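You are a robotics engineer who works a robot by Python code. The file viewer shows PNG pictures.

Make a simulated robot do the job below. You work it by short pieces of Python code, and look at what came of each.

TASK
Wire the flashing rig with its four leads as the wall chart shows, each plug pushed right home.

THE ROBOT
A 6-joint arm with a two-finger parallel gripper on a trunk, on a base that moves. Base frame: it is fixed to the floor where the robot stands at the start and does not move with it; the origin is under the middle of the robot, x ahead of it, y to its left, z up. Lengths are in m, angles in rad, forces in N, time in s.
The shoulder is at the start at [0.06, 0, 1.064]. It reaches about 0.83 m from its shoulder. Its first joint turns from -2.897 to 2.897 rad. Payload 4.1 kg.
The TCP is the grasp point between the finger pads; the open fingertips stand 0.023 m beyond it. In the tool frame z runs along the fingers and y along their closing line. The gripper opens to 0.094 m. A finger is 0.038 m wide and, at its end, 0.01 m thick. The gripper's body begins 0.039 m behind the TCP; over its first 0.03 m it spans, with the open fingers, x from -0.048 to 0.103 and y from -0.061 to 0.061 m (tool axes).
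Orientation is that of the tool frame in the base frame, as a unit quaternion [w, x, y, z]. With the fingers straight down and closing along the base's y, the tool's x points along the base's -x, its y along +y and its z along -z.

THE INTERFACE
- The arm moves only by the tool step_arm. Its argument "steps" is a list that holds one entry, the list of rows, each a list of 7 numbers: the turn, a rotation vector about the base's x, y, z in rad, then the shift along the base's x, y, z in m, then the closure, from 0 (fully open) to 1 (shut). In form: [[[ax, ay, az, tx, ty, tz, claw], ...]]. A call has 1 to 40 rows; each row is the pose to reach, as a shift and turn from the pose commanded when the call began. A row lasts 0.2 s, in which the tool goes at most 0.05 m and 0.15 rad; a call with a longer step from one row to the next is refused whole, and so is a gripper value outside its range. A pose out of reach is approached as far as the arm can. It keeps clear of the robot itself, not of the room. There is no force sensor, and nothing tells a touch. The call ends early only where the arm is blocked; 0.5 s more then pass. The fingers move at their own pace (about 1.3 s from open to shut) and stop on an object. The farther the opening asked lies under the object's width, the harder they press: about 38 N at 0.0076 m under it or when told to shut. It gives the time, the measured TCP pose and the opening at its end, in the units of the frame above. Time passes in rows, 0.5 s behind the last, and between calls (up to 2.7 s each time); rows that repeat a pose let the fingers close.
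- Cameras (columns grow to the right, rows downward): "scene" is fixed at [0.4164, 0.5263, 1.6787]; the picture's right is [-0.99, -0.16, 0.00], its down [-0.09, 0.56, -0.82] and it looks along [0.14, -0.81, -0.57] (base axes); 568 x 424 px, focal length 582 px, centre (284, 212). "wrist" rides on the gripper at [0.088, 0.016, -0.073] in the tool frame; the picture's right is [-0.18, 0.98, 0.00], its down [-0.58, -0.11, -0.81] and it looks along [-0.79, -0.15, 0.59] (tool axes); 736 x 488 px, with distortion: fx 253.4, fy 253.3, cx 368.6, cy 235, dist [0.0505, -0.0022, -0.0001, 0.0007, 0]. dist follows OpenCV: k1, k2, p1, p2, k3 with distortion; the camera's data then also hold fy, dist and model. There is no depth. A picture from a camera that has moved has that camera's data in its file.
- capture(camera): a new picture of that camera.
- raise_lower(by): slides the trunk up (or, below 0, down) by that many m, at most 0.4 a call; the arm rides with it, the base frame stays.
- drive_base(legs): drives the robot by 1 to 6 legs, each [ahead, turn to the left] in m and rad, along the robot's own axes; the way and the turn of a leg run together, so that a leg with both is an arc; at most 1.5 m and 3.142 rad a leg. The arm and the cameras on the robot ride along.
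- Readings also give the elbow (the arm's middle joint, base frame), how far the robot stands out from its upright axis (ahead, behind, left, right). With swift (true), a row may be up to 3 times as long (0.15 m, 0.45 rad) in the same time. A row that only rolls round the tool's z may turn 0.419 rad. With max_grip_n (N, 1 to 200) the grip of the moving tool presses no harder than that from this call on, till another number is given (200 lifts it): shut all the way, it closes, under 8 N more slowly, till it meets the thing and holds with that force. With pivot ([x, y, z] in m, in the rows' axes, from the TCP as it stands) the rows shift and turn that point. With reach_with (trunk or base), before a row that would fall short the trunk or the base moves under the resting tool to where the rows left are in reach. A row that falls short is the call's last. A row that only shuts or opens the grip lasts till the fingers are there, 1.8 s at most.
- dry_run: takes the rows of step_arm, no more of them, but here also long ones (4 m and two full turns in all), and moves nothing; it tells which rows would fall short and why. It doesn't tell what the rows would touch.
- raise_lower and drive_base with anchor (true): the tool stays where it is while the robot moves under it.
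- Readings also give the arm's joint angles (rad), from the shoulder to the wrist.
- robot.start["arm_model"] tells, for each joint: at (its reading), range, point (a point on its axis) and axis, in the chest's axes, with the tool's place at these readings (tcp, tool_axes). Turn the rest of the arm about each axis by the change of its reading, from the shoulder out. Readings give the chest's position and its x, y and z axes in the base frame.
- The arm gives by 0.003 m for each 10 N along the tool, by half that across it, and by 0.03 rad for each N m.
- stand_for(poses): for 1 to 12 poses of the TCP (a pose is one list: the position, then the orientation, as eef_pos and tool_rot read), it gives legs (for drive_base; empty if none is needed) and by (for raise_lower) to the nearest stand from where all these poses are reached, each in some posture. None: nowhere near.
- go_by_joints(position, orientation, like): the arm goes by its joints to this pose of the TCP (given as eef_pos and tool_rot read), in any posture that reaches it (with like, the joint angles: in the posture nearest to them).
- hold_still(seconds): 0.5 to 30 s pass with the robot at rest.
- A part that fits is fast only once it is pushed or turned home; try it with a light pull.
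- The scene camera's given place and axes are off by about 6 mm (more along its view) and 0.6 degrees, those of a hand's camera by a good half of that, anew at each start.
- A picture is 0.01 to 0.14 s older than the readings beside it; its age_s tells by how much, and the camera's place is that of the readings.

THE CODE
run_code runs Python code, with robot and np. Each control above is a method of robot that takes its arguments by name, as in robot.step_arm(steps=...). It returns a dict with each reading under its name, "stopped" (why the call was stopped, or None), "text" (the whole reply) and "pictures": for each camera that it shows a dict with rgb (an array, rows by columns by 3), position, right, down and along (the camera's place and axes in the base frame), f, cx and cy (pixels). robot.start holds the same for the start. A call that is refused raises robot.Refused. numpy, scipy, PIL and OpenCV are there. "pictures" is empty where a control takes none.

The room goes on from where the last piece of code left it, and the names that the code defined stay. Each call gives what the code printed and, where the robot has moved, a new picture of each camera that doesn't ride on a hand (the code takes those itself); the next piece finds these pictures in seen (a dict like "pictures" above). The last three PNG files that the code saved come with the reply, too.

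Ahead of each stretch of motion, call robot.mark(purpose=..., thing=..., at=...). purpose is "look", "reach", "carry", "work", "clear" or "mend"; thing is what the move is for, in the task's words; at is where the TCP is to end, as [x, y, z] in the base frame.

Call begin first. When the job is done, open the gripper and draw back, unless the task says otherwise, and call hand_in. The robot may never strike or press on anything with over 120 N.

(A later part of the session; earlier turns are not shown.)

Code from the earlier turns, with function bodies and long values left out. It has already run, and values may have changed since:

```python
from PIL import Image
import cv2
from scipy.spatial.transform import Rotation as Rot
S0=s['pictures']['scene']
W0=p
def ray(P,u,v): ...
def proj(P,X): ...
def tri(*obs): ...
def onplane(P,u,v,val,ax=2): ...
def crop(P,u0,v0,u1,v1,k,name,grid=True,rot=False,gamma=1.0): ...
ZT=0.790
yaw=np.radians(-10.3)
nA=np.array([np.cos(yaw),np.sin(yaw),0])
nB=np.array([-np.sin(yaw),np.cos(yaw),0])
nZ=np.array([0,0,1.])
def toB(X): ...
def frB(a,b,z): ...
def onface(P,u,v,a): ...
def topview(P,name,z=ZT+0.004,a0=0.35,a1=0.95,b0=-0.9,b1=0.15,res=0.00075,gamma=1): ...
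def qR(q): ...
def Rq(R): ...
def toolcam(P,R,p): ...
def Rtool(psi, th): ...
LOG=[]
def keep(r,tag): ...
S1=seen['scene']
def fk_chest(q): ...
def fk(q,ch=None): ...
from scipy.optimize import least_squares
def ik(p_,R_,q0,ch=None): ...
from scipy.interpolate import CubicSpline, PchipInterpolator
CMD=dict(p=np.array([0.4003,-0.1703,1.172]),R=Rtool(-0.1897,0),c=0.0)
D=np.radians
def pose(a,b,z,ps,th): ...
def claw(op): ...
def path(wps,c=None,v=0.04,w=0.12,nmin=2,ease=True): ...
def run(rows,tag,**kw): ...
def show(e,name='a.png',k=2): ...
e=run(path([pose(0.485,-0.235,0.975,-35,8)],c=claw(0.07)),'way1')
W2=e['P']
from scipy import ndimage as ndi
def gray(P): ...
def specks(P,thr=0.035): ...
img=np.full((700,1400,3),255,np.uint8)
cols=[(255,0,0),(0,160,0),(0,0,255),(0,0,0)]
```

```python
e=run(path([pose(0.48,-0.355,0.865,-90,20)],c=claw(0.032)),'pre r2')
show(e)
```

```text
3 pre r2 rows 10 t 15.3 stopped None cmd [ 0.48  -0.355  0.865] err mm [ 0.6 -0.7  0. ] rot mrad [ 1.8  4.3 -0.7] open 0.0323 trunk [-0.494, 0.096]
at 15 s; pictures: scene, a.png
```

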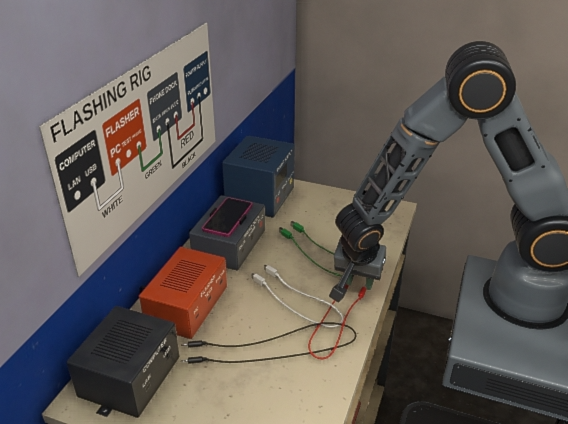

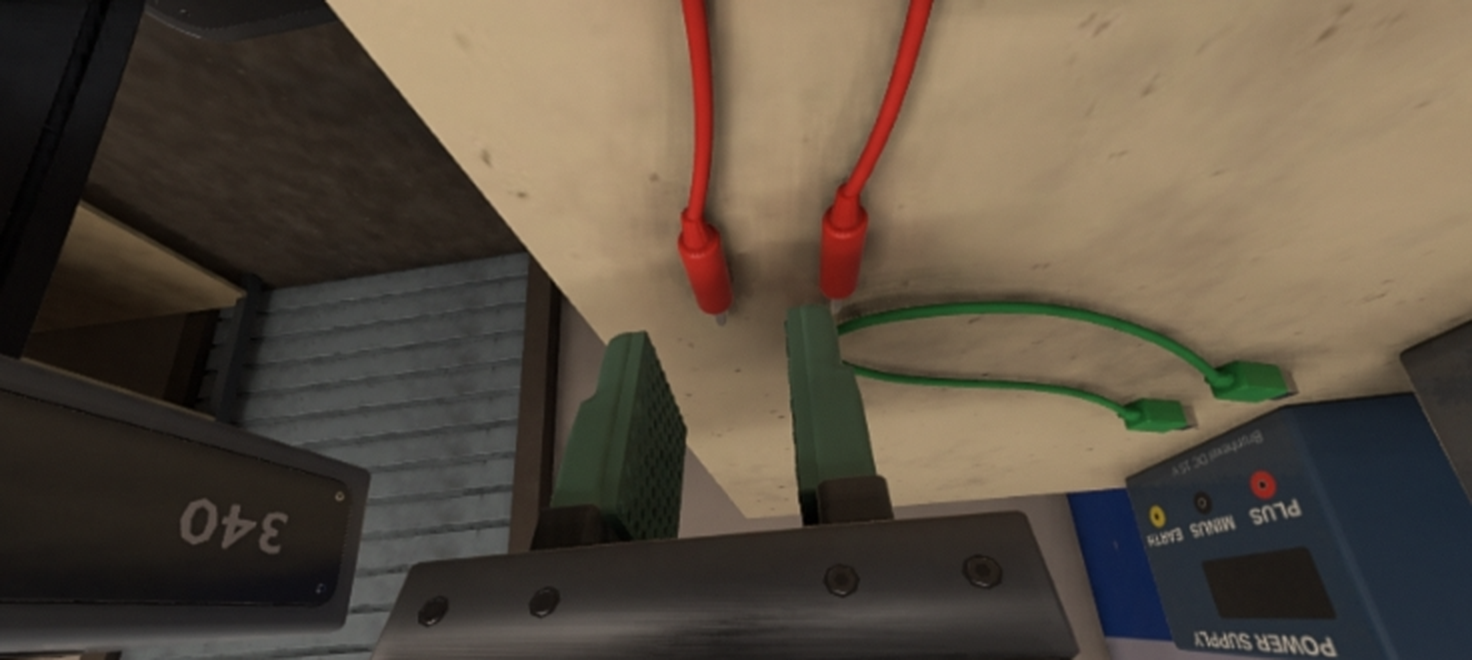

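```python
W3=e['P']
crop(W3,290,85,445,230,8,'a.png',gamma=0.7)
crop(W3,550,170,736,290,8,'b.png',gamma=0.6)
crop(W2,355,185,460,275,12,'c.png',gamma=0.7)
```

```text
at 15 s; pictures: a.png, b.png, c.png
```

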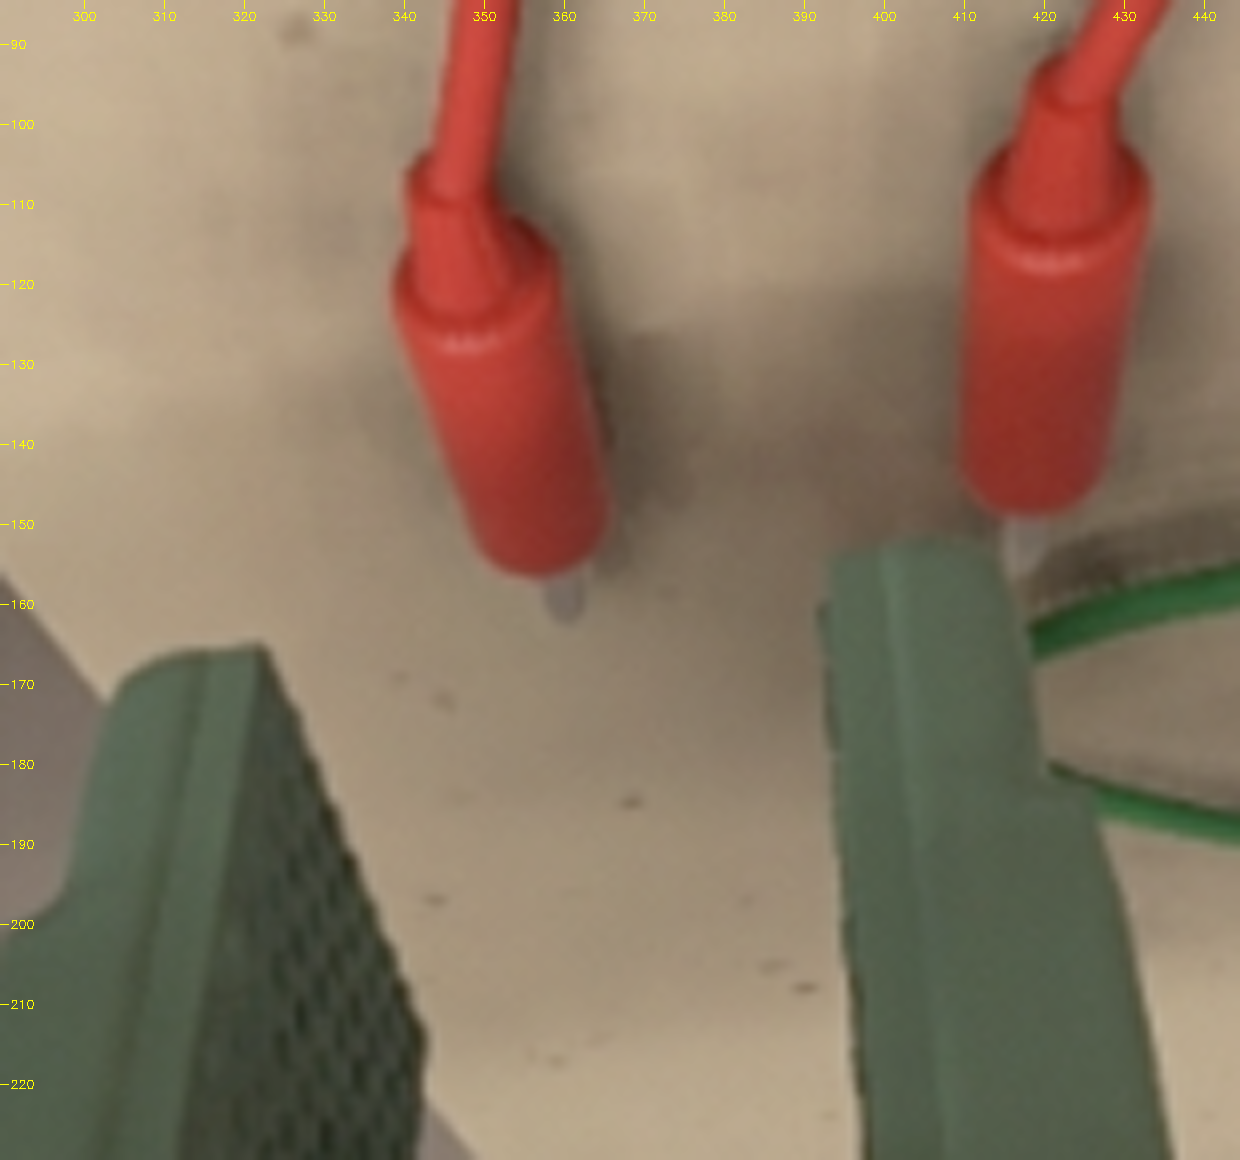

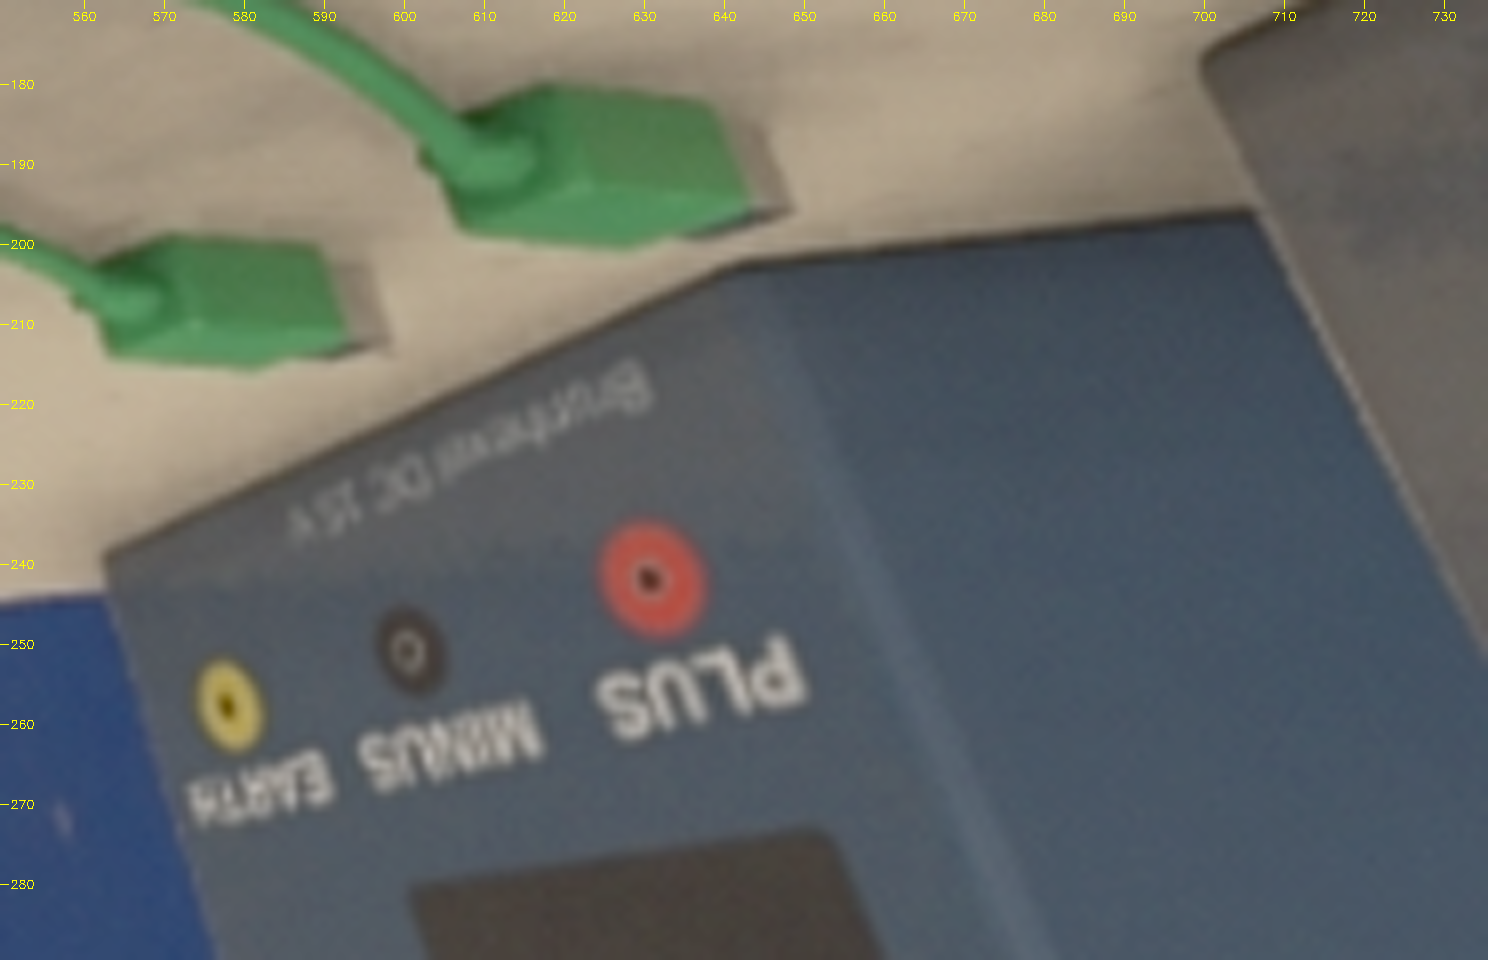

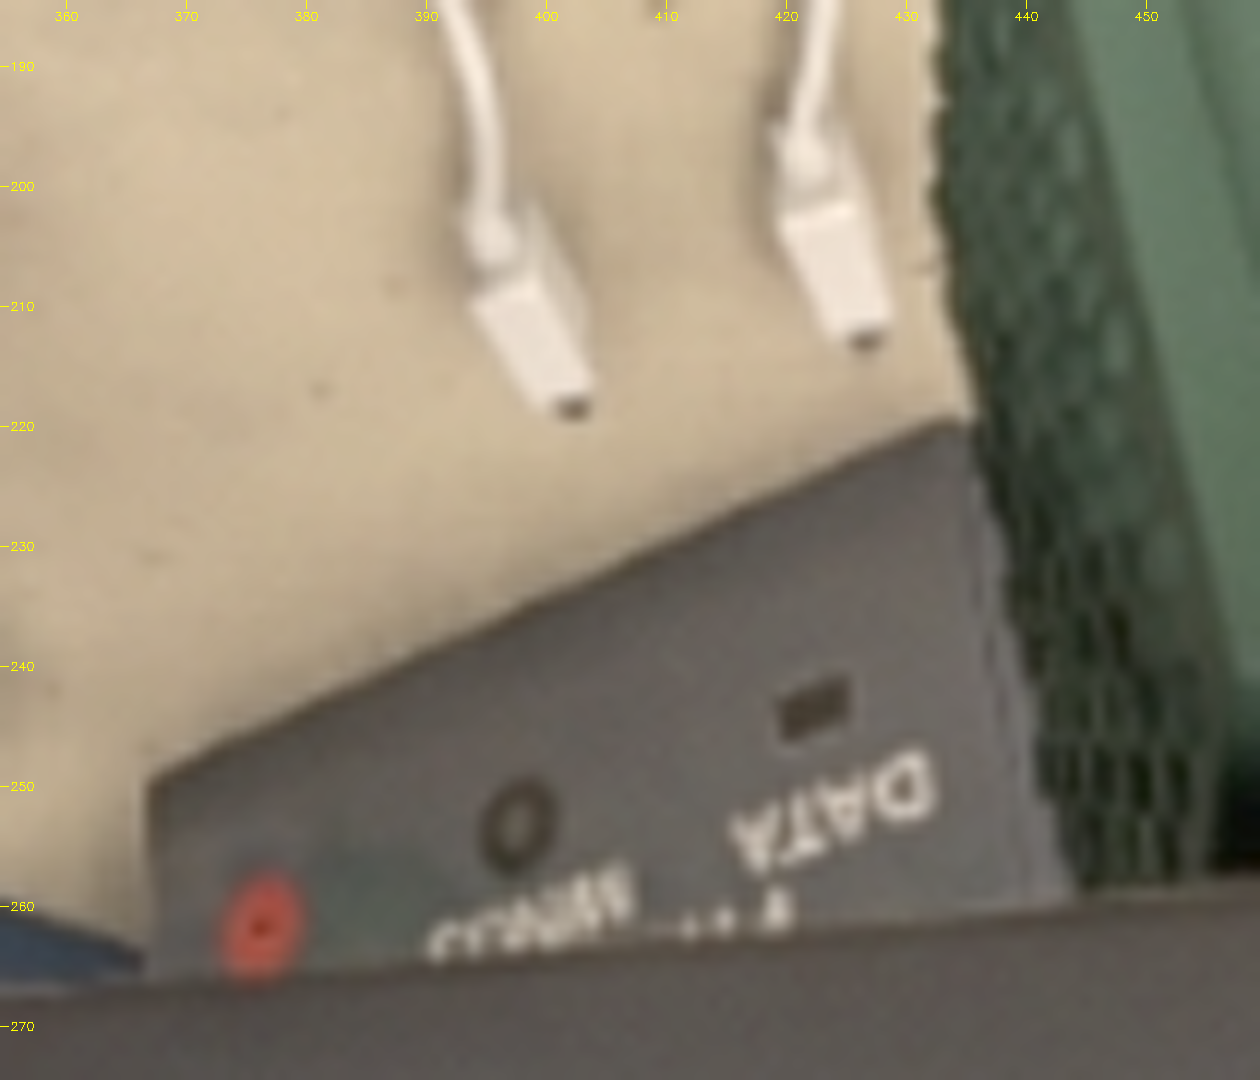

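```python
from scipy.sparse import lil_matrix
KW={k:W0[k] for k in('f','fy','cx','cy','dist')}
def camR(P): return np.c_[P['right'],P['down'],P['along']]
def orth(M):
    u,_,vt=np.linalg.svd(M);return u@vt
def mkcam(R,p,K): return dict(K,position=p,right=R[:,0],down=R[:,1],along=R[:,2])
def ex(v): return Rot.from_rotvec(v).as_matrix()
def lg(R): return Rot.from_matrix(R).as_rotvec()
MR0=orth(np.c_[[-0.1830,0.9831,0],[-0.5808,-0.1081,-0.8068],[-0.7932,-0.1477,0.5908]]);Mp0=np.array([0.0877,0.0158,-0.0730])
def toolmeas(e):
    r=e['r'];R1=qR(r['tool_rot']);p1=np.array(r['eef_pos'])
    R2=orth(camR(e['P']))@MR0.T;p2=e['P']['position']-R2@Mp0
    return R1,p1,R2,p2
for i,L in enumerate(LOG):
    R1_,p1_,R2_,p2_=toolmeas(L);print(i,np.round(1000*R1_.T@(p2_-p1_),1),np.round(1000*lg(R1_.T@R2_),1))
SOBS={0:dict(PC=(201.5,240.5),TEST=(180.7,240.4),PHONE=(160,240.2),DATA=(114.8,240),dkMINUS=(92.8,239.7),dkPLUS=(70.5,239.7),psPLUS=(22,239.5)),
1:dict(PC=(374.5,203.9),TEST=(351.5,206.7),PHONE=(329.3,209.5),USB=(424.7,197.3),psPLUS=(201.3,225.3),psMINUS=(183.1,227.5),EARTH=(165.7,229.5)),
2:dict(PC=(587.2,179.2),TEST=(532.5,200.4),DATA=(422.25,243.5),dkMINUS=(397.7,253.3),dkPLUS=(376.25,261.75)),
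3:dict(psPLUS=(630.9,241.9),psMINUS=(600.6,250.9),EARTH=(578.1,257.75)),
'S':dict(PC=(196.5,315),TEST=(208.7,297.5),PHONE=(220.3,281),DATA=(242,249.5),dkMINUS=(251.3,236.5),dkPLUS=(260,223.5),psPLUS=(277,199.3),EARTH=(290.3,180.3))}
FOBS=[('rear',-1,.0939,263,173.8),('rear',1,.0939,463,142.3),('rear',-1,.07,287,171),('rear',1,.07,435,147.5),('rear',-1,.0323,322.3,164.9),('rear',1,.0323,393.3,153.7),
('front',-1,.0939,293.8,220.5),('front',-1,.07,312.3,218),('front',-1,.0323,342.8,214.5),('root',-1,.0939,230,262.5),('root',1,.0939,496.5,235)]
SN=['USB','PC','TEST','PHONE','DATA','dkMINUS','dkPLUS','psPLUS','psMINUS','EARTH']
G=dict(m=np.zeros(6),sc=np.zeros(6),zt=ZT,A=0.7775,dy=0.0,zs=0.826,sb=np.array([-0.04,-0.16,-0.216,-0.272,-0.393,-0.45,-0.508,-0.625,-0.68,-0.736]),fg=np.array([0.0185,0.022,-0.027,0.0]),tv={})
def mount(g): return MR0@ex(g['m'][:3]),Mp0+g['m'][3:]
def toolpose(i,g=None):
    g=g or G;R1,p1,R2,p2=toolmeas(LOG[i]);Rm=R1@ex(lg(R1.T@R2)/2);pm=(p1+p2)/2
    d=g['tv'].get(i,np.zeros(6));return ex(d[:3])@Rm,pm+d[3:]
def cam(i,g=None):
    g=g or G
    if i=='S': return dict(mkcam(orth(camR(S0))@ex(g['sc'][:3]),S0['position']+g['sc'][3:],{k:S0[k] for k in('f','cx','cy')}),rgb=S0['rgb'])
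    R,p_=toolpose(i,g);MR,Mp=mount(g)
    return dict(mkcam(R@MR,p_+R@Mp,KW),rgb=LOG[i]['P']['rgb'])
def sock(n,g=None):
    g=g or G;b=g['sb'][SN.index(n)];return frB(g['A']+g['dy']*(b+0.36),b,g['zs'])
SP={}
def tracks(views,tol):
    pts=[]
    for i in views:
        if i not in SP: SP[i]=specks(cam(i))
        P=cam(i)
        for u,v,_ in SP[i]:
            o,d=ray(P,u,v)
            if d[2]>-0.2: continue
            X=o+d*(G['zt']-o[2])/d[2];a,b,z=toB(X)
            if 0.44<a<0.77 and -0.78<b<0.11: pts.append((i,u,v,X,np.linalg.norm(X-o)/P['f']/np.sqrt(-d[2])))
    pts.sort(key=lambda t:t[4]);T=[]
    for q in pts:
        best=None
        for t in T:
            if any(o[0]==q[0] for o in t): continue
            dd=np.linalg.norm(t[0][3]-q[3])
            if dd<tol+1.0*q[4] and (best is None or dd<best[0]): best=(dd,t)
        if best: best[1].append(q)
        else: T.append([q])
    return [t for t in T if len(t)>1]
def BA(views,tol,verbose=True):
    T=tracks(views,tol);wv=[i for i in views if i!='S']
    def unpack(x):
        g=dict(m=x[0:6],sc=x[6:12],zt=x[12],A=x[13],dy=x[14],zs=x[15],sb=x[16:26],fg=x[26:30],tv={i:x[30+6*k:36+6*k] for k,i in enumerate(wv)})
        return g,x[30+6*len(wv):].reshape(-1,2)
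    x0=np.r_[G['m'],G['sc'],G['zt'],G['A'],G['dy'],G['zs'],G['sb'],G['fg'],np.concatenate([G['tv'].get(i,np.zeros(6)) for i in wv]),np.concatenate([t[0][3][:2] for t in T])]
    ob={i:([k for k,t in enumerate(T) for o in t if o[0]==i],np.array([o[1:3] for t in T for o in t if o[0]==i]).reshape(-1,2)) for i in views}
    def res(x,det=False):
        g,L=unpack(x);L3=np.c_[L,np.full(len(L),g['zt'])];out=[];D_={}
        for i in views:
            P=cam(i,g);k,uv=ob[i]
            if len(k): d=proj(P,L3[k]).reshape(-1,2)-uv;out.append((d/0.3).ravel());D_[i,'sp']=(len(k),round(float(np.median(np.abs(d))),2))
            so=SOBS.get(i,{})
            if so:
                d=proj(P,[sock(n,g) for n in so]).reshape(-1,2)-np.array(list(so.values()));out.append((d/(0.4 if i=='S' else 0.2)).ravel());D_[i,'so']=np.round(d,1).tolist()
            if i!='S': out.append(g['tv'][i]/np.r_[[0.0015]*3,[0.0006]*3])
        MR,Mp=mount(g);Pm=mkcam(MR,Mp,KW);w,zt,zr,dl=g['fg']
        F=[[-w if k=='front' else w,sg*(op/2+dl),zr if k=='root' else zt] for k,sg,op,u,v in FOBS]
        d=proj(Pm,F)-np.array([f[3:] for f in FOBS]);out.append((d/0.5).ravel());D_['f']=np.round(d,1).tolist()
        out.append(g['m']/np.r_[[0.007]*3,[0.004]*3]);out.append(g['sc']/np.r_[[0.01]*3,[0.008]*3])
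        out.append((g['fg']-[0.0183,0.0223,-0.027,0.0003])/[0.0007,0.0007,0.02,0.0006])
        return D_ if det else np.concatenate(out)
    so=least_squares(res,x0,loss='soft_l1',f_scale=1.5,x_scale=0.001,max_nfev=40)
    g,L=unpack(so.x);tv=dict(G['tv']);tv.update(g['tv']);G.update(g);G['tv']=tv;G['L']=L
    if verbose:
        sd=np.sqrt(np.diag(np.linalg.inv(so.jac.T@so.jac)))
        for k,v in res(so.x,True).items():print(k,v)
        print('m',1000*G['m'],'sd',1000*sd[:6]);print('sc',1000*G['sc']);print('zt,A,dy,zs',so.x[12:16],sd[12:16],'h',G['zs']-G['zt']);print('sb',G['sb'],np.diff(G['sb']));print('fg',G['fg'])
        for i in wv:print(i,np.round(1000*G['tv'][i],1))
V=[0,1,2,3,'S']
BA(V,0.007,False);BA(V,0.003,False);BA(V,0.0015)
```

```text
0 [-1.7 -1.  -1.2] [-0.7 -0.9  2.1]
1 [-0.3 -0.1  0.2] [ 0.1  0.7 -1.6]
2 [ 0.4  2.2 -0.6] [ 0.2 -1.3  1.2]
3 [ 0.5 -0.3  0. ] [-2.4  0.4  1. ]
(0, 'sp') (10, 0.07)
(0, 'so') [[0.1, -0.2], [0.2, -0.1], [-0.1, -0.0], [0.0, -0.0], [0.0, 0.2], [-0.1, 0.1], [0.0, 0.1]]
(1, 'sp') (42, 0.07)
(1, 'so') [[-0.0, 0.0], [0.1, 0.2], [0.1, 0.2], [0.0, 0.2], [0.1, 0.1], [0.2, 0.1], [0.1, 0.1]]
(2, 'sp') (27, 0.06)
(2, 'so') [[-0.1, -0.1], [-0.1, 0.0], [-0.0, 0.1], [0.0, 0.0], [0.2, 0.0]]
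(3, 'sp') (15, 0.09)
(3, 'so') [[-0.0, -0.1], [-0.1, 0.1], [-0.0, 0.0]]
('S', 'sp') (34, 0.08)
('S', 'so') [[0.1, 0.6], [0.3, 0.3], [0.2, 0.2], [0.2, 0.3], [0.2, -0.1], [0.4, 0.1], [0.2, -0.0], [0.1, -0.0]]
f [[0.2, -0.0], [0.3, 0.4], [-1.2, -0.5], [0.2, -0.1], [0.2, 0.2], [-0.2, 0.5], [0.5, -0.3], [0.5, -0.1], [0.0, -0.2], [-0.4, -0.7], [-0.1, 0.4]]
m [ 1.9754 -5.8105 -3.3626  3.9344  4.2399 -4.4729] sd [1.3368 1.7342 1.1701 0.456  0.2115 0.7906]
sc [ -0.8963   1.27    -4.5626  -1.8339 -10.1511 -11.1071]
zt,A,dy,zs [0.8001 0.7592 0.0072 0.84  ] [0.001  0.0008 0.0018 0.001 ] h 0.03989951726701524
sb [-0.0337 -0.1488 -0.2039 -0.2588 -0.3743 -0.4292 -0.4843 -0.5998 -0.6508 -0.7008] [-0.1151 -0.0551 -0.0549 -0.1154 -0.0549 -0.0551 -0.1155 -0.0509 -0.05  ]
fg [ 0.0183  0.0223 -0.0282  0.0009]
0 [-0.7  0.8  2.1  0.2  0.1 -0. ]
1 [-0.6 -0.2 -0.3 -0.2  0.   0.2]
2 [-0.6 -0.2  0.3 -0.  -0.3 -0.1]
3 [ 0.3  0.6 -1.1  0.1  0.2 -0. ]
at 15 s; pictures: none, as the robot has not moved
```

```python
ZT=0.8001
def tv2(P,z,a0,a1,b0,b1,res=0.0001,gamma=0.8):
    aa=np.arange(a1,a0,-res);bb=np.arange(b1,b0,-res);Bm,Am=np.meshgrid(bb,aa)
    X=Am[...,None]*nA+Bm[...,None]*nB+z*nZ
    uv=proj(P,X.reshape(-1,3)).reshape(*Am.shape,2).astype(np.float32)
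    im=cv2.remap((255*(P['rgb']/255.)**gamma).astype(np.uint8),uv[...,0],uv[...,1],cv2.INTER_CUBIC)
    for a in np.arange(np.ceil(a0/.01)*.01,a1,.01):
        y=int(round((a1-a)/res));cv2.line(im,(0,y),(10,y),(255,255,0),1);cv2.putText(im,'%.2f'%a,(12,y+4),0,0.4,(255,255,0),1)
    for b in np.arange(np.ceil(b0/.01)*.01,b1,.01):
        x=int(round((b1-b)/res));cv2.line(im,(x,0),(x,10),(255,255,0),1);cv2.putText(im,'%.2f'%b,(x-22,22),0,0.4,(255,255,0),1)
    return im
def save(ims,name,ax=1): Image.fromarray(np.concatenate(ims,ax)).save(name)
save([tv2(cam(i),ZT+0.006,0.45,0.53,-0.415,-0.335) for i in(2,3)],'a.png')
save([np.concatenate([tv2(cam(i),ZT+0.007,0.65,0.74,-0.39,-0.30,0.00015) for i in ii],1) for ii in((0,1),(2,'S'))],'b.png',0)
save([np.concatenate([tv2(cam(i),ZT+0.007,0.65,0.74,-0.58,-0.49,0.00015) for i in ii],1) for ii in((3,1),(2,'S'))],'c.png',0)
```

```text
at 15 s; pictures: a.png, b.png, c.png
```

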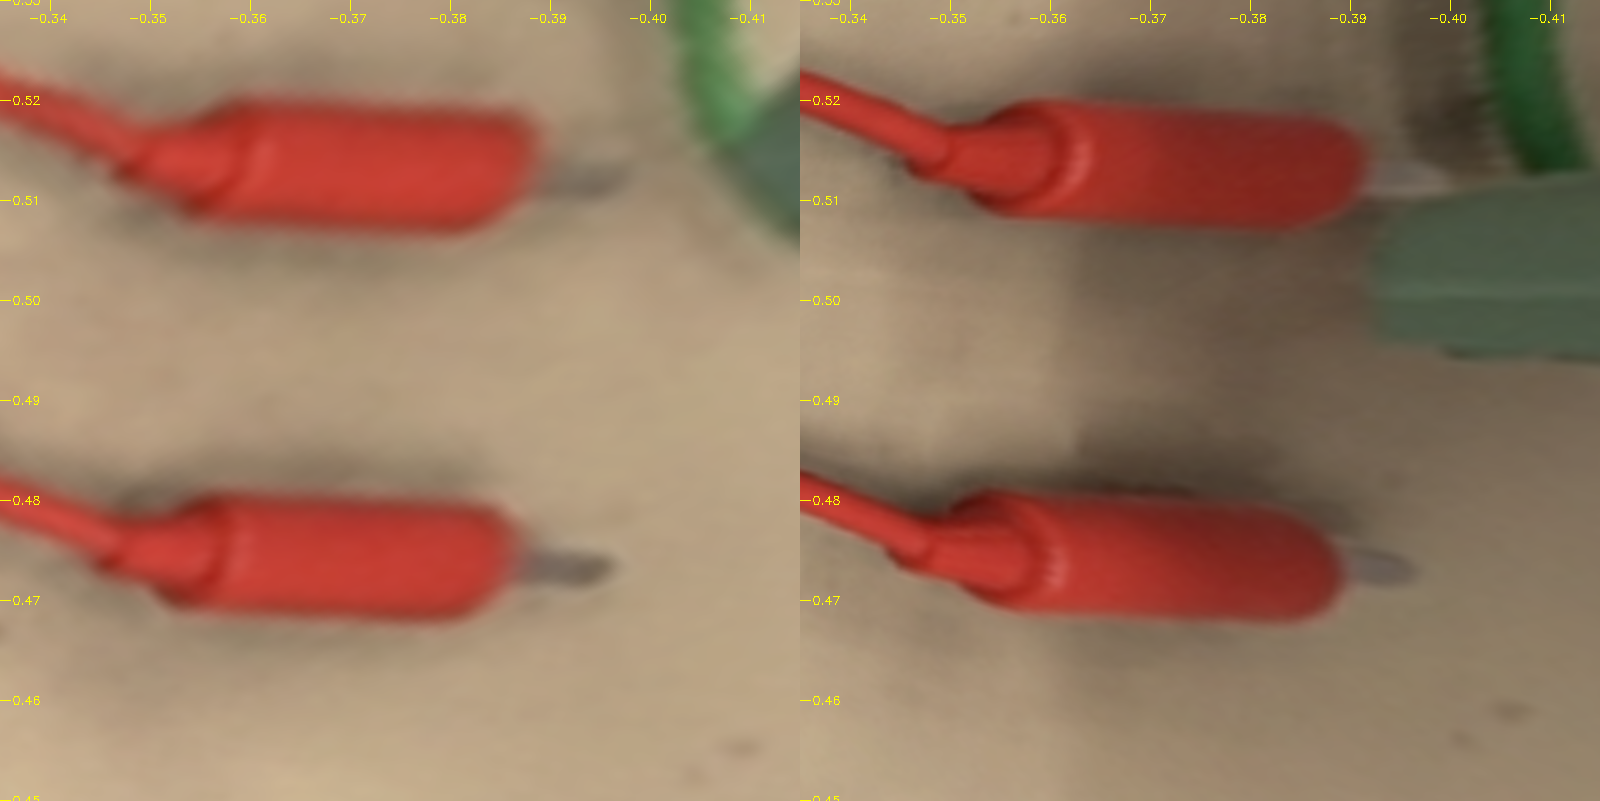

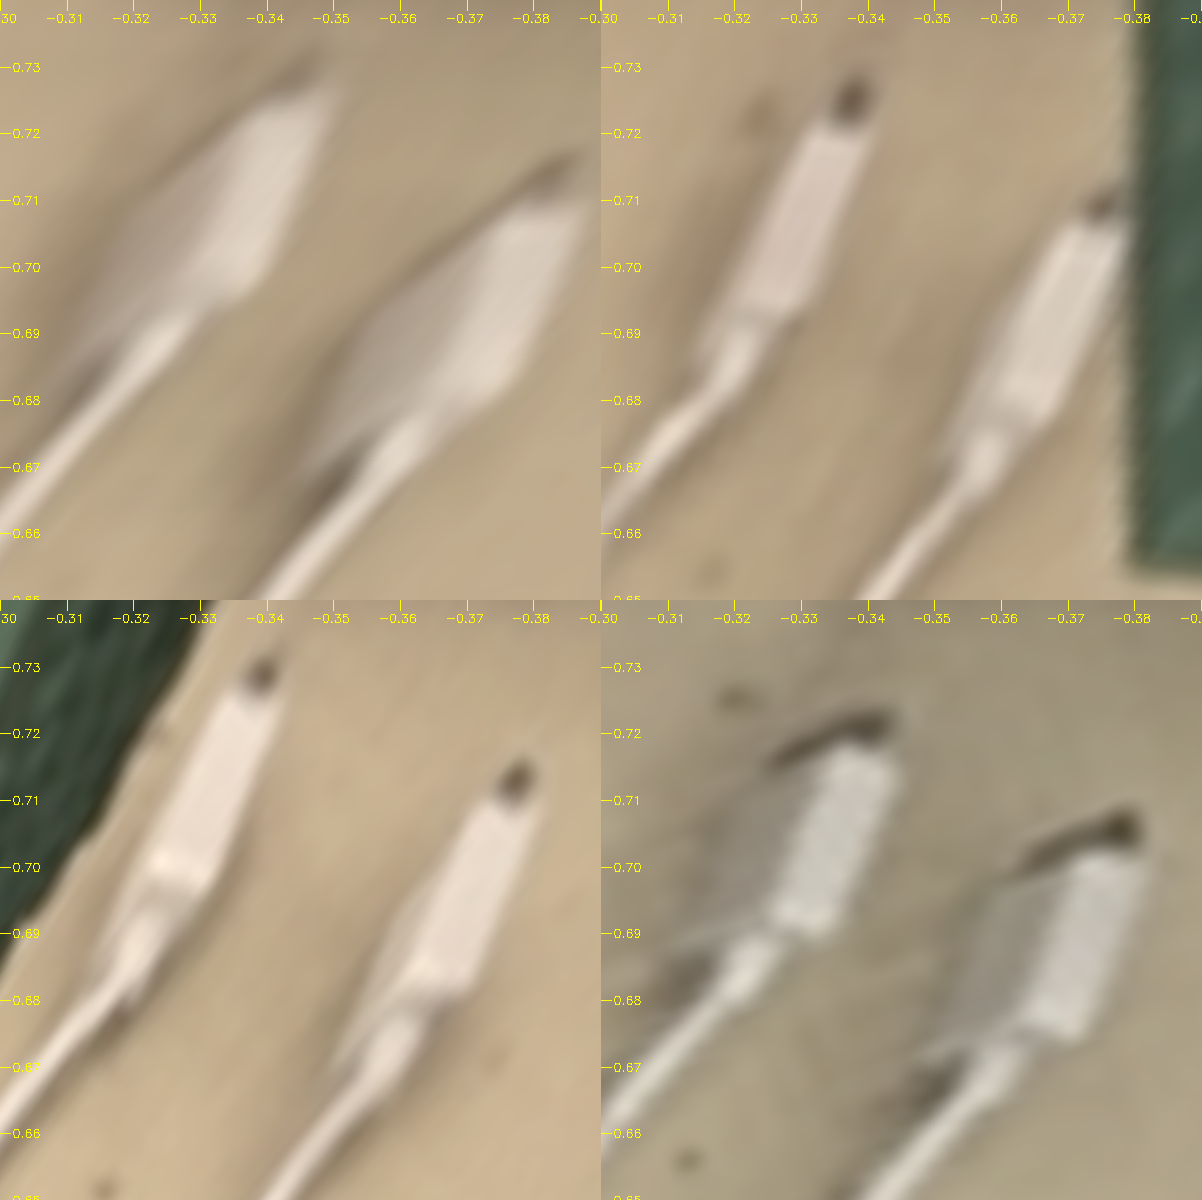

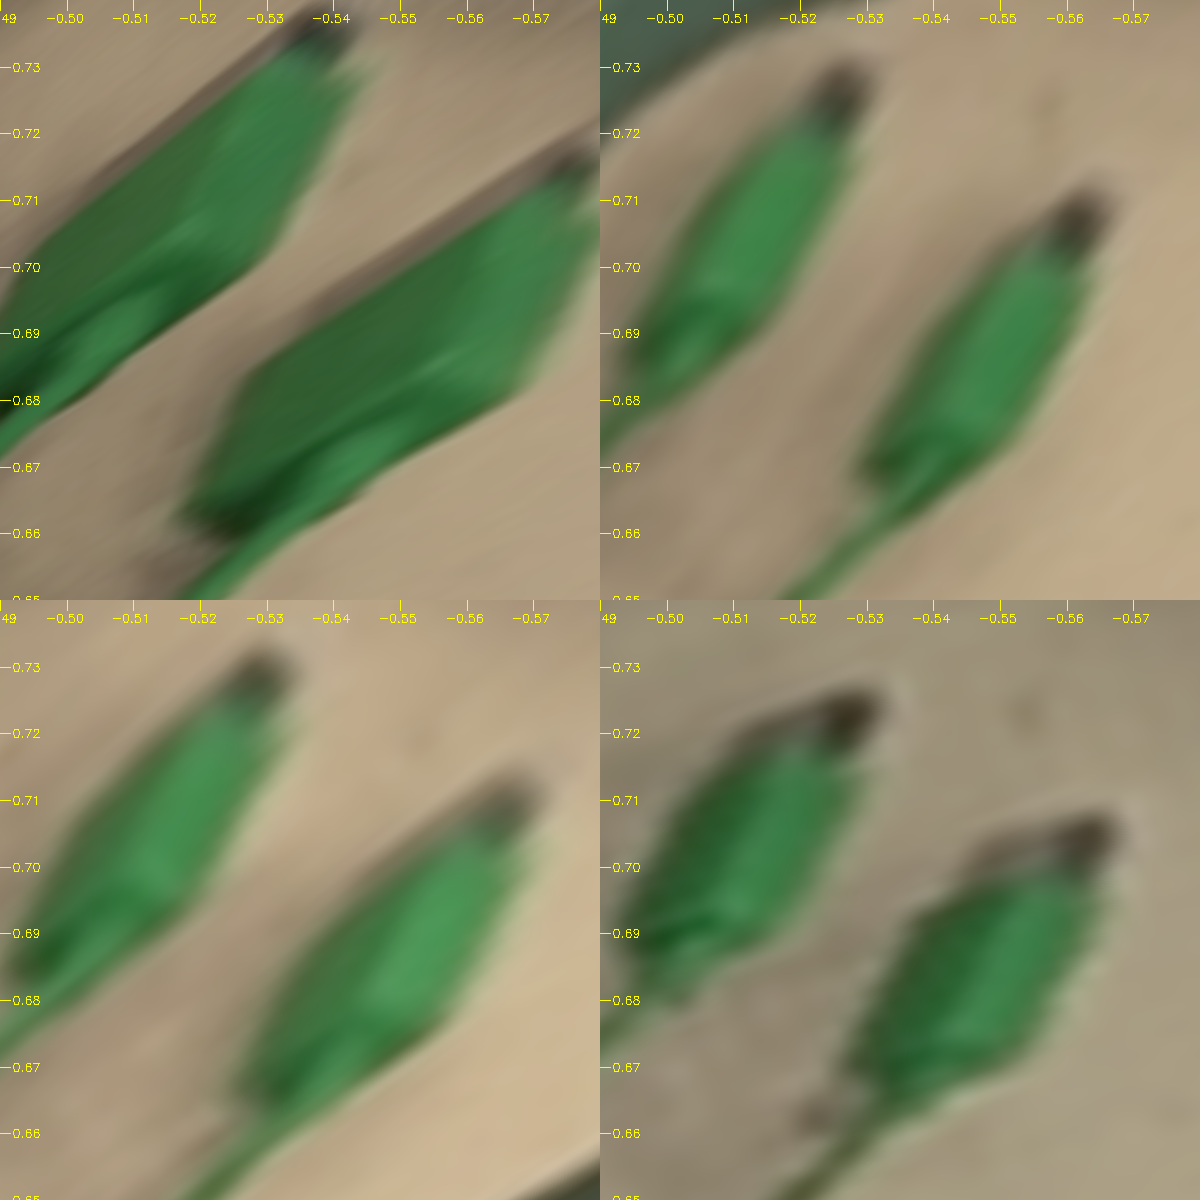

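```python
def fv(P,n,hw=0.02,res=0.0001,gamma=0.7,da=0):
    c=sock(n)+da*nA;bb=np.arange(hw,-hw,-res);Bm,Zm=np.meshgrid(bb,bb)
    X=c+Bm[...,None]*(nB+G['dy']*nA)+Zm[...,None]*nZ
    uv=proj(P,X.reshape(-1,3)).reshape(*Bm.shape,2).astype(np.float32)
    im=cv2.remap((255*(P['rgb']/255.)**gamma).astype(np.uint8),uv[...,0],uv[...,1],cv2.INTER_CUBIC)
    N=len(bb)
    for t in np.arange(-hw,hw,0.005):
        k=int(round((hw-t)/res));cv2.line(im,(k,0),(k,8),(255,255,0),1);cv2.line(im,(0,k),(8,k),(255,255,0),1)
    k=int(round(hw/res));cv2.line(im,(k-4,k),(k+4,k),(0,255,255),1);cv2.line(im,(k,k-4),(k,k+4),(0,255,255),1)
    cv2.putText(im,n,(10,N-10),0,0.6,(255,255,0),1);return im
save([np.concatenate([fv(cam(i),n) for i,n in row],1) for row in([(2,'PC'),(2,'TEST'),(2,'DATA'),(1,'PHONE')],[(1,'USB'),(2,'dkMINUS'),(3,'psPLUS'),(3,'psMINUS')])],'a.png',0)
save([np.concatenate([tv2(cam(i),ZT+0.016,0.65,0.74,-0.39,-0.30,0.00015) for i in ii],1) for ii in((0,1),(2,'S'))],'b.png',0)
```

```text
at 15 s; pictures: a.png, b.png
```

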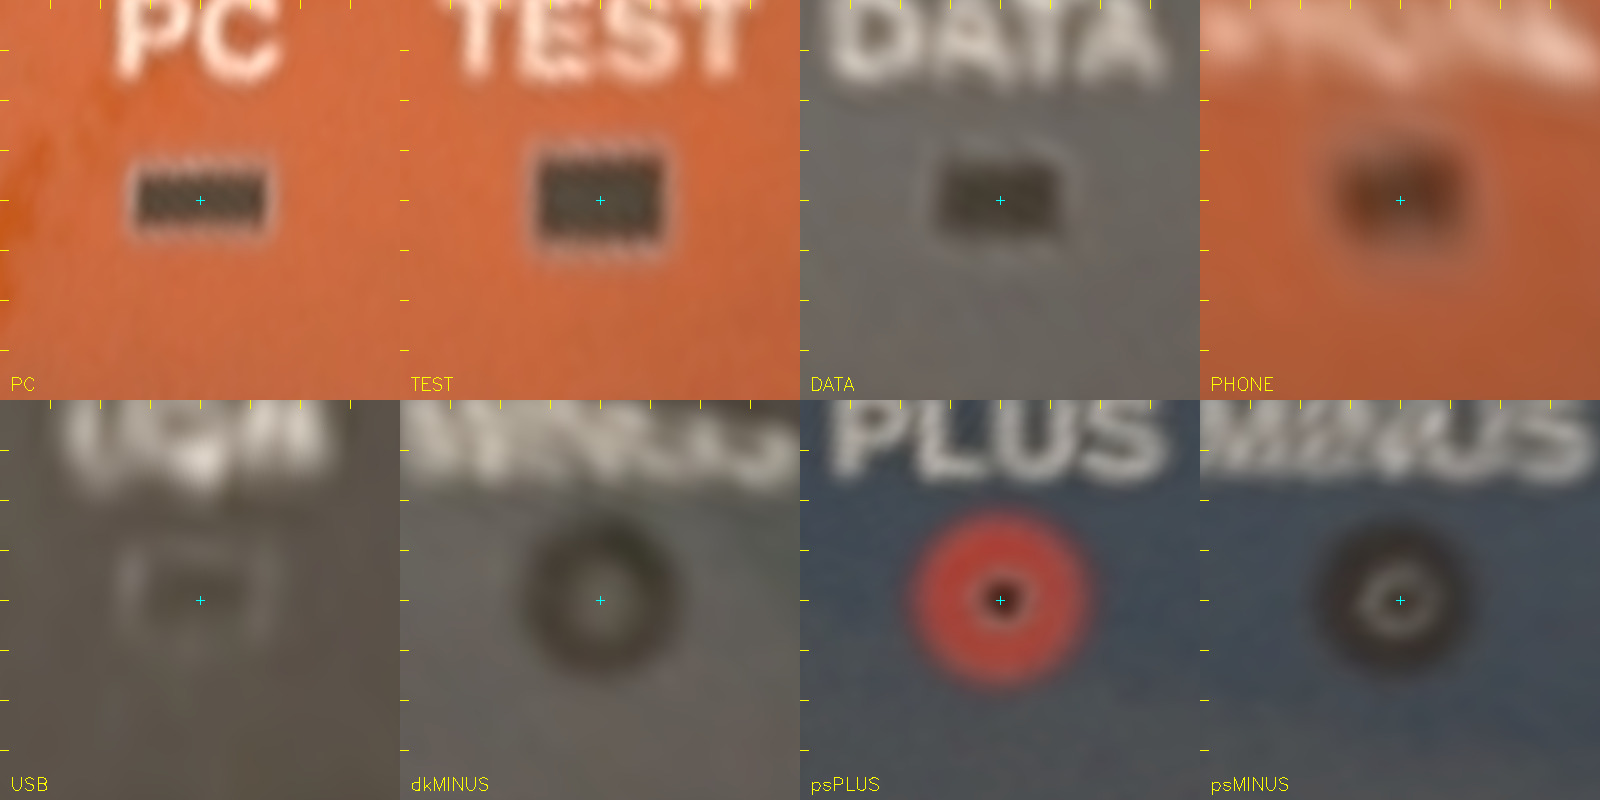

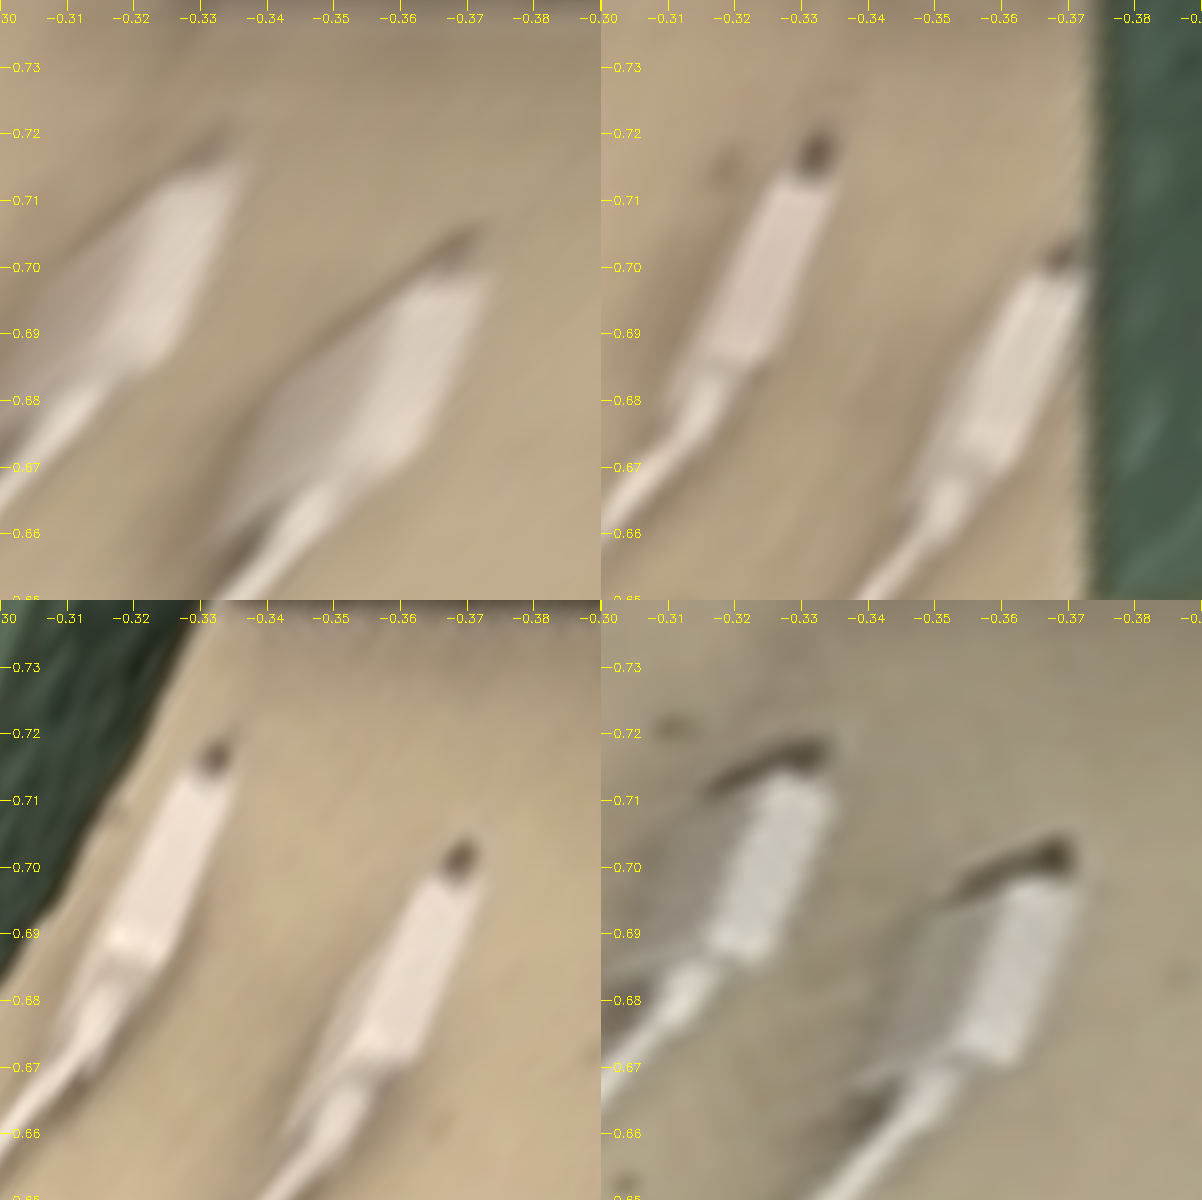

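```python
def scam(i):
    P=cam('S');P['rgb']=LOG[i]['S']['rgb'] if LOG[i]['S'] is not None else S0['rgb'];return P
Sx=cam('S')
for k,(u,v) in {'comp top L':(130.5,382),'comp top R':(174.5,322.5),'ps top':(273,172),'ps top R':(293,144),'or top':(187.5,308.5),'dk top':(236,243)}.items():
    print(k,toB(onface(Sx,u,v,0.7592)))
print('ps top via wrist',toB(tri((Sx,273,172),(cam(0),0.5,273.5))[0]))
def drawbox(im,P,R,p_,lo,hi,u0,v0,k,col):
    c=np.array([[x,y,z] for x in(lo[0],hi[0]) for y in(lo[1],hi[1]) for z in(lo[2],hi[2])]);uv=(proj(P,c@R.T+p_)-[u0,v0]+.5)*k
    for i in range(8):
        for j in range(i):
            if bin(i^j).count('1')==1: cv2.line(im,tuple(int(t) for t in uv[i]),tuple(int(t) for t in uv[j]),col,1,cv2.LINE_AA)
def cropim(P,u0,v0,u1,v1,k,gamma=0.7):
    return np.ascontiguousarray(cv2.resize((255*(P['rgb'][v0:v1,u0:u1]/255.)**gamma).astype(np.uint8),None,fx=k,fy=k,interpolation=cv2.INTER_CUBIC))
ims=[]
for i,(u0,v0) in((1,(325,160)),(2,(305,205))):
    P=scam(i);im=cropim(P,u0,v0,u0+85,v0+115,9,0.55);R,p_=toolpose(i)
    drawbox(im,P,R,p_,(-0.048,-0.02,-0.092),(-0.025,0.02,-0.06),u0,v0,9,(255,255,0))
    op=LOG[i]['r']['opening']
    drawbox(im,P,R,p_,(-0.019,op/2,0.0),(0.019,op/2+0.01,0.023),u0,v0,9,(255,0,0))
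    ims.append(im)
save(ims,'a.png')
```

```text
comp top L [0.7592 0.0789 0.902 ]
comp top R [ 0.7592 -0.0676  0.8983]
ps top [ 0.7592 -0.5751  0.9353]
ps top R [ 0.7592 -0.7253  0.9384]
or top [ 0.7592 -0.1165  0.8891]
dk top [ 0.7592 -0.3437  0.8818]
ps top via wrist [ 0.7561 -0.5668  0.9404]
at 15 s; pictures: a.png
```

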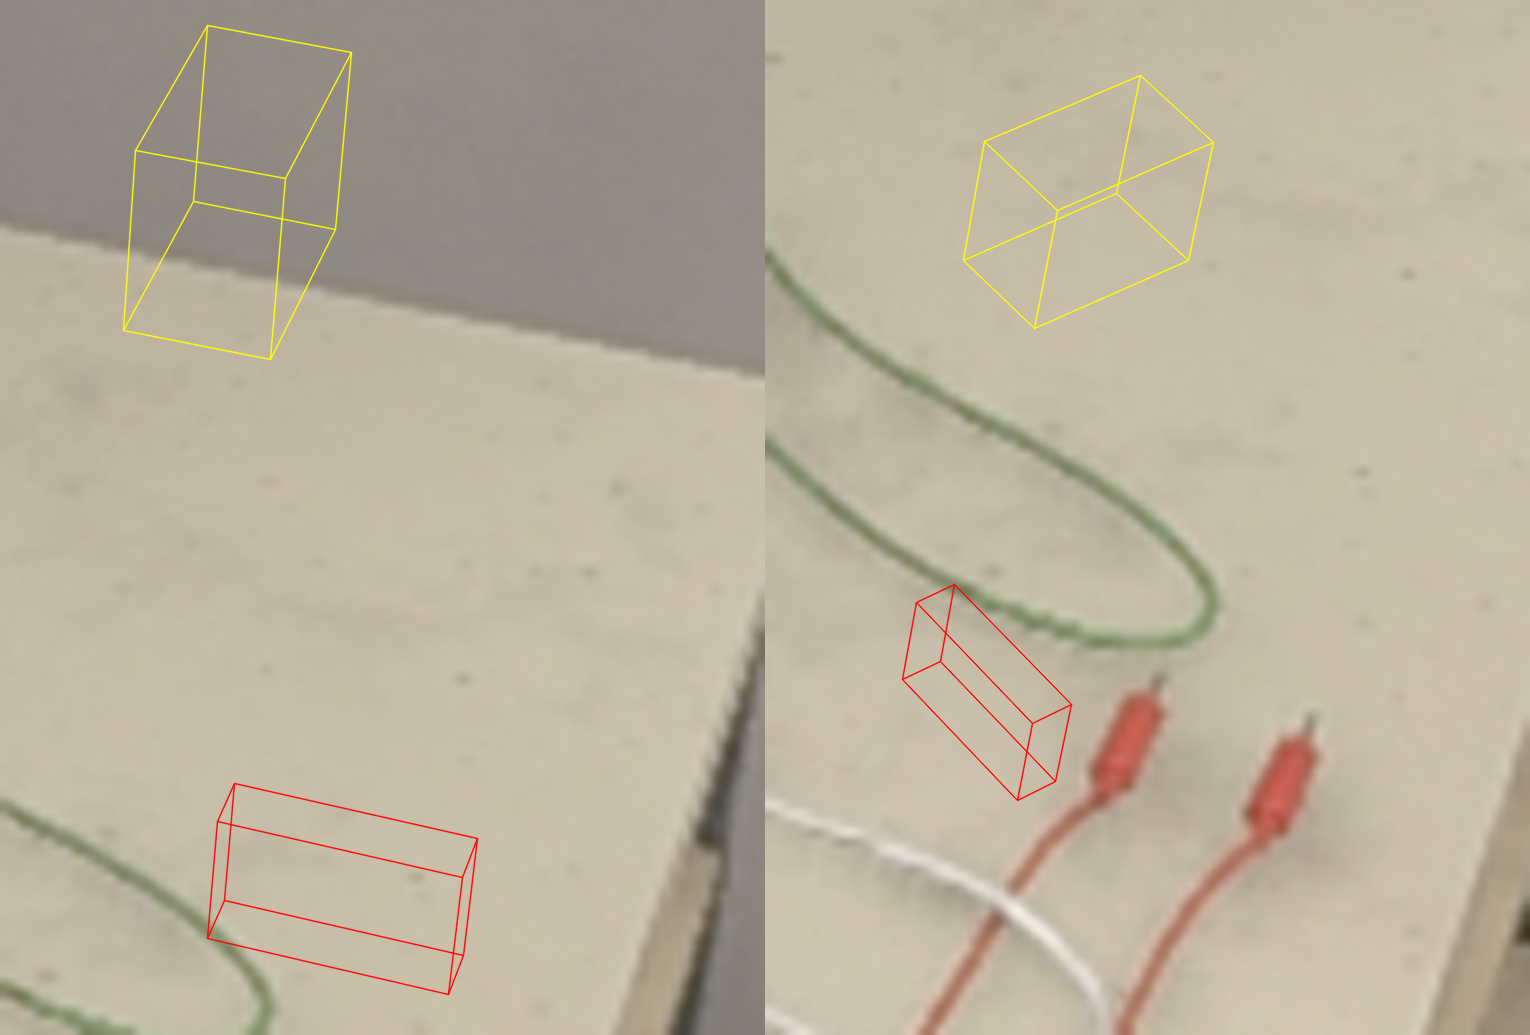

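```python
LOG[1]['S']=S1;LOG[3]['S']=seen['scene']
def keep(r,tag):
    pics=r.get('pictures') or {}
    P=pics.get('wrist') or robot.capture(camera='wrist')['pictures']['wrist']
    S=pics.get('scene') or robot.capture(camera='scene')['pictures']['scene']
    e=dict(tag=tag,P=P,r={k:v for k,v in r.items() if k not in('pictures','text')},S=S)
    LOG.append(e);return e
i=1;u0,v0=325,160
P=scam(i);im=cropim(P,u0,v0,u0+85,v0+115,10,0.55);im0=im.copy();R,p_=toolpose(i)
drawbox(im,P,R,p_,(-0.048,-0.02,-0.092),(-0.025,0.02,-0.06),u0,v0,10,(255,255,0))
drawbox(im,P,R,p_,(-0.019,0.047,0.0),(0.019,0.057,0.023),u0,v0,10,(255,0,0))
save([im0,im],'a.png')
TS=toolcam(P,R,p_)
for uv in[(338.7,202.8),(339.7,183),(347,172)]:
    print(uv,onplane(TS,*uv,-0.048,0),[onplane(TS,*uv,y,1) for y in(0.02,0.03)])
```

```text
(338.7, 202.8) [-0.048   0.0148 -0.0459] [array([-0.0467,  0.02  , -0.0494]), array([-0.0443,  0.03  , -0.0562])]
(339.7, 183) [-0.048   0.0169 -0.0795] [array([-0.0472,  0.02  , -0.0815]), array([-0.0448,  0.03  , -0.0878])]
(347, 172) [-0.048  -0.0214 -0.0757] [array([-0.0383,  0.02  , -0.1006]), array([-0.036 ,  0.03  , -0.1066])]
at 15 s; pictures: a.png
```

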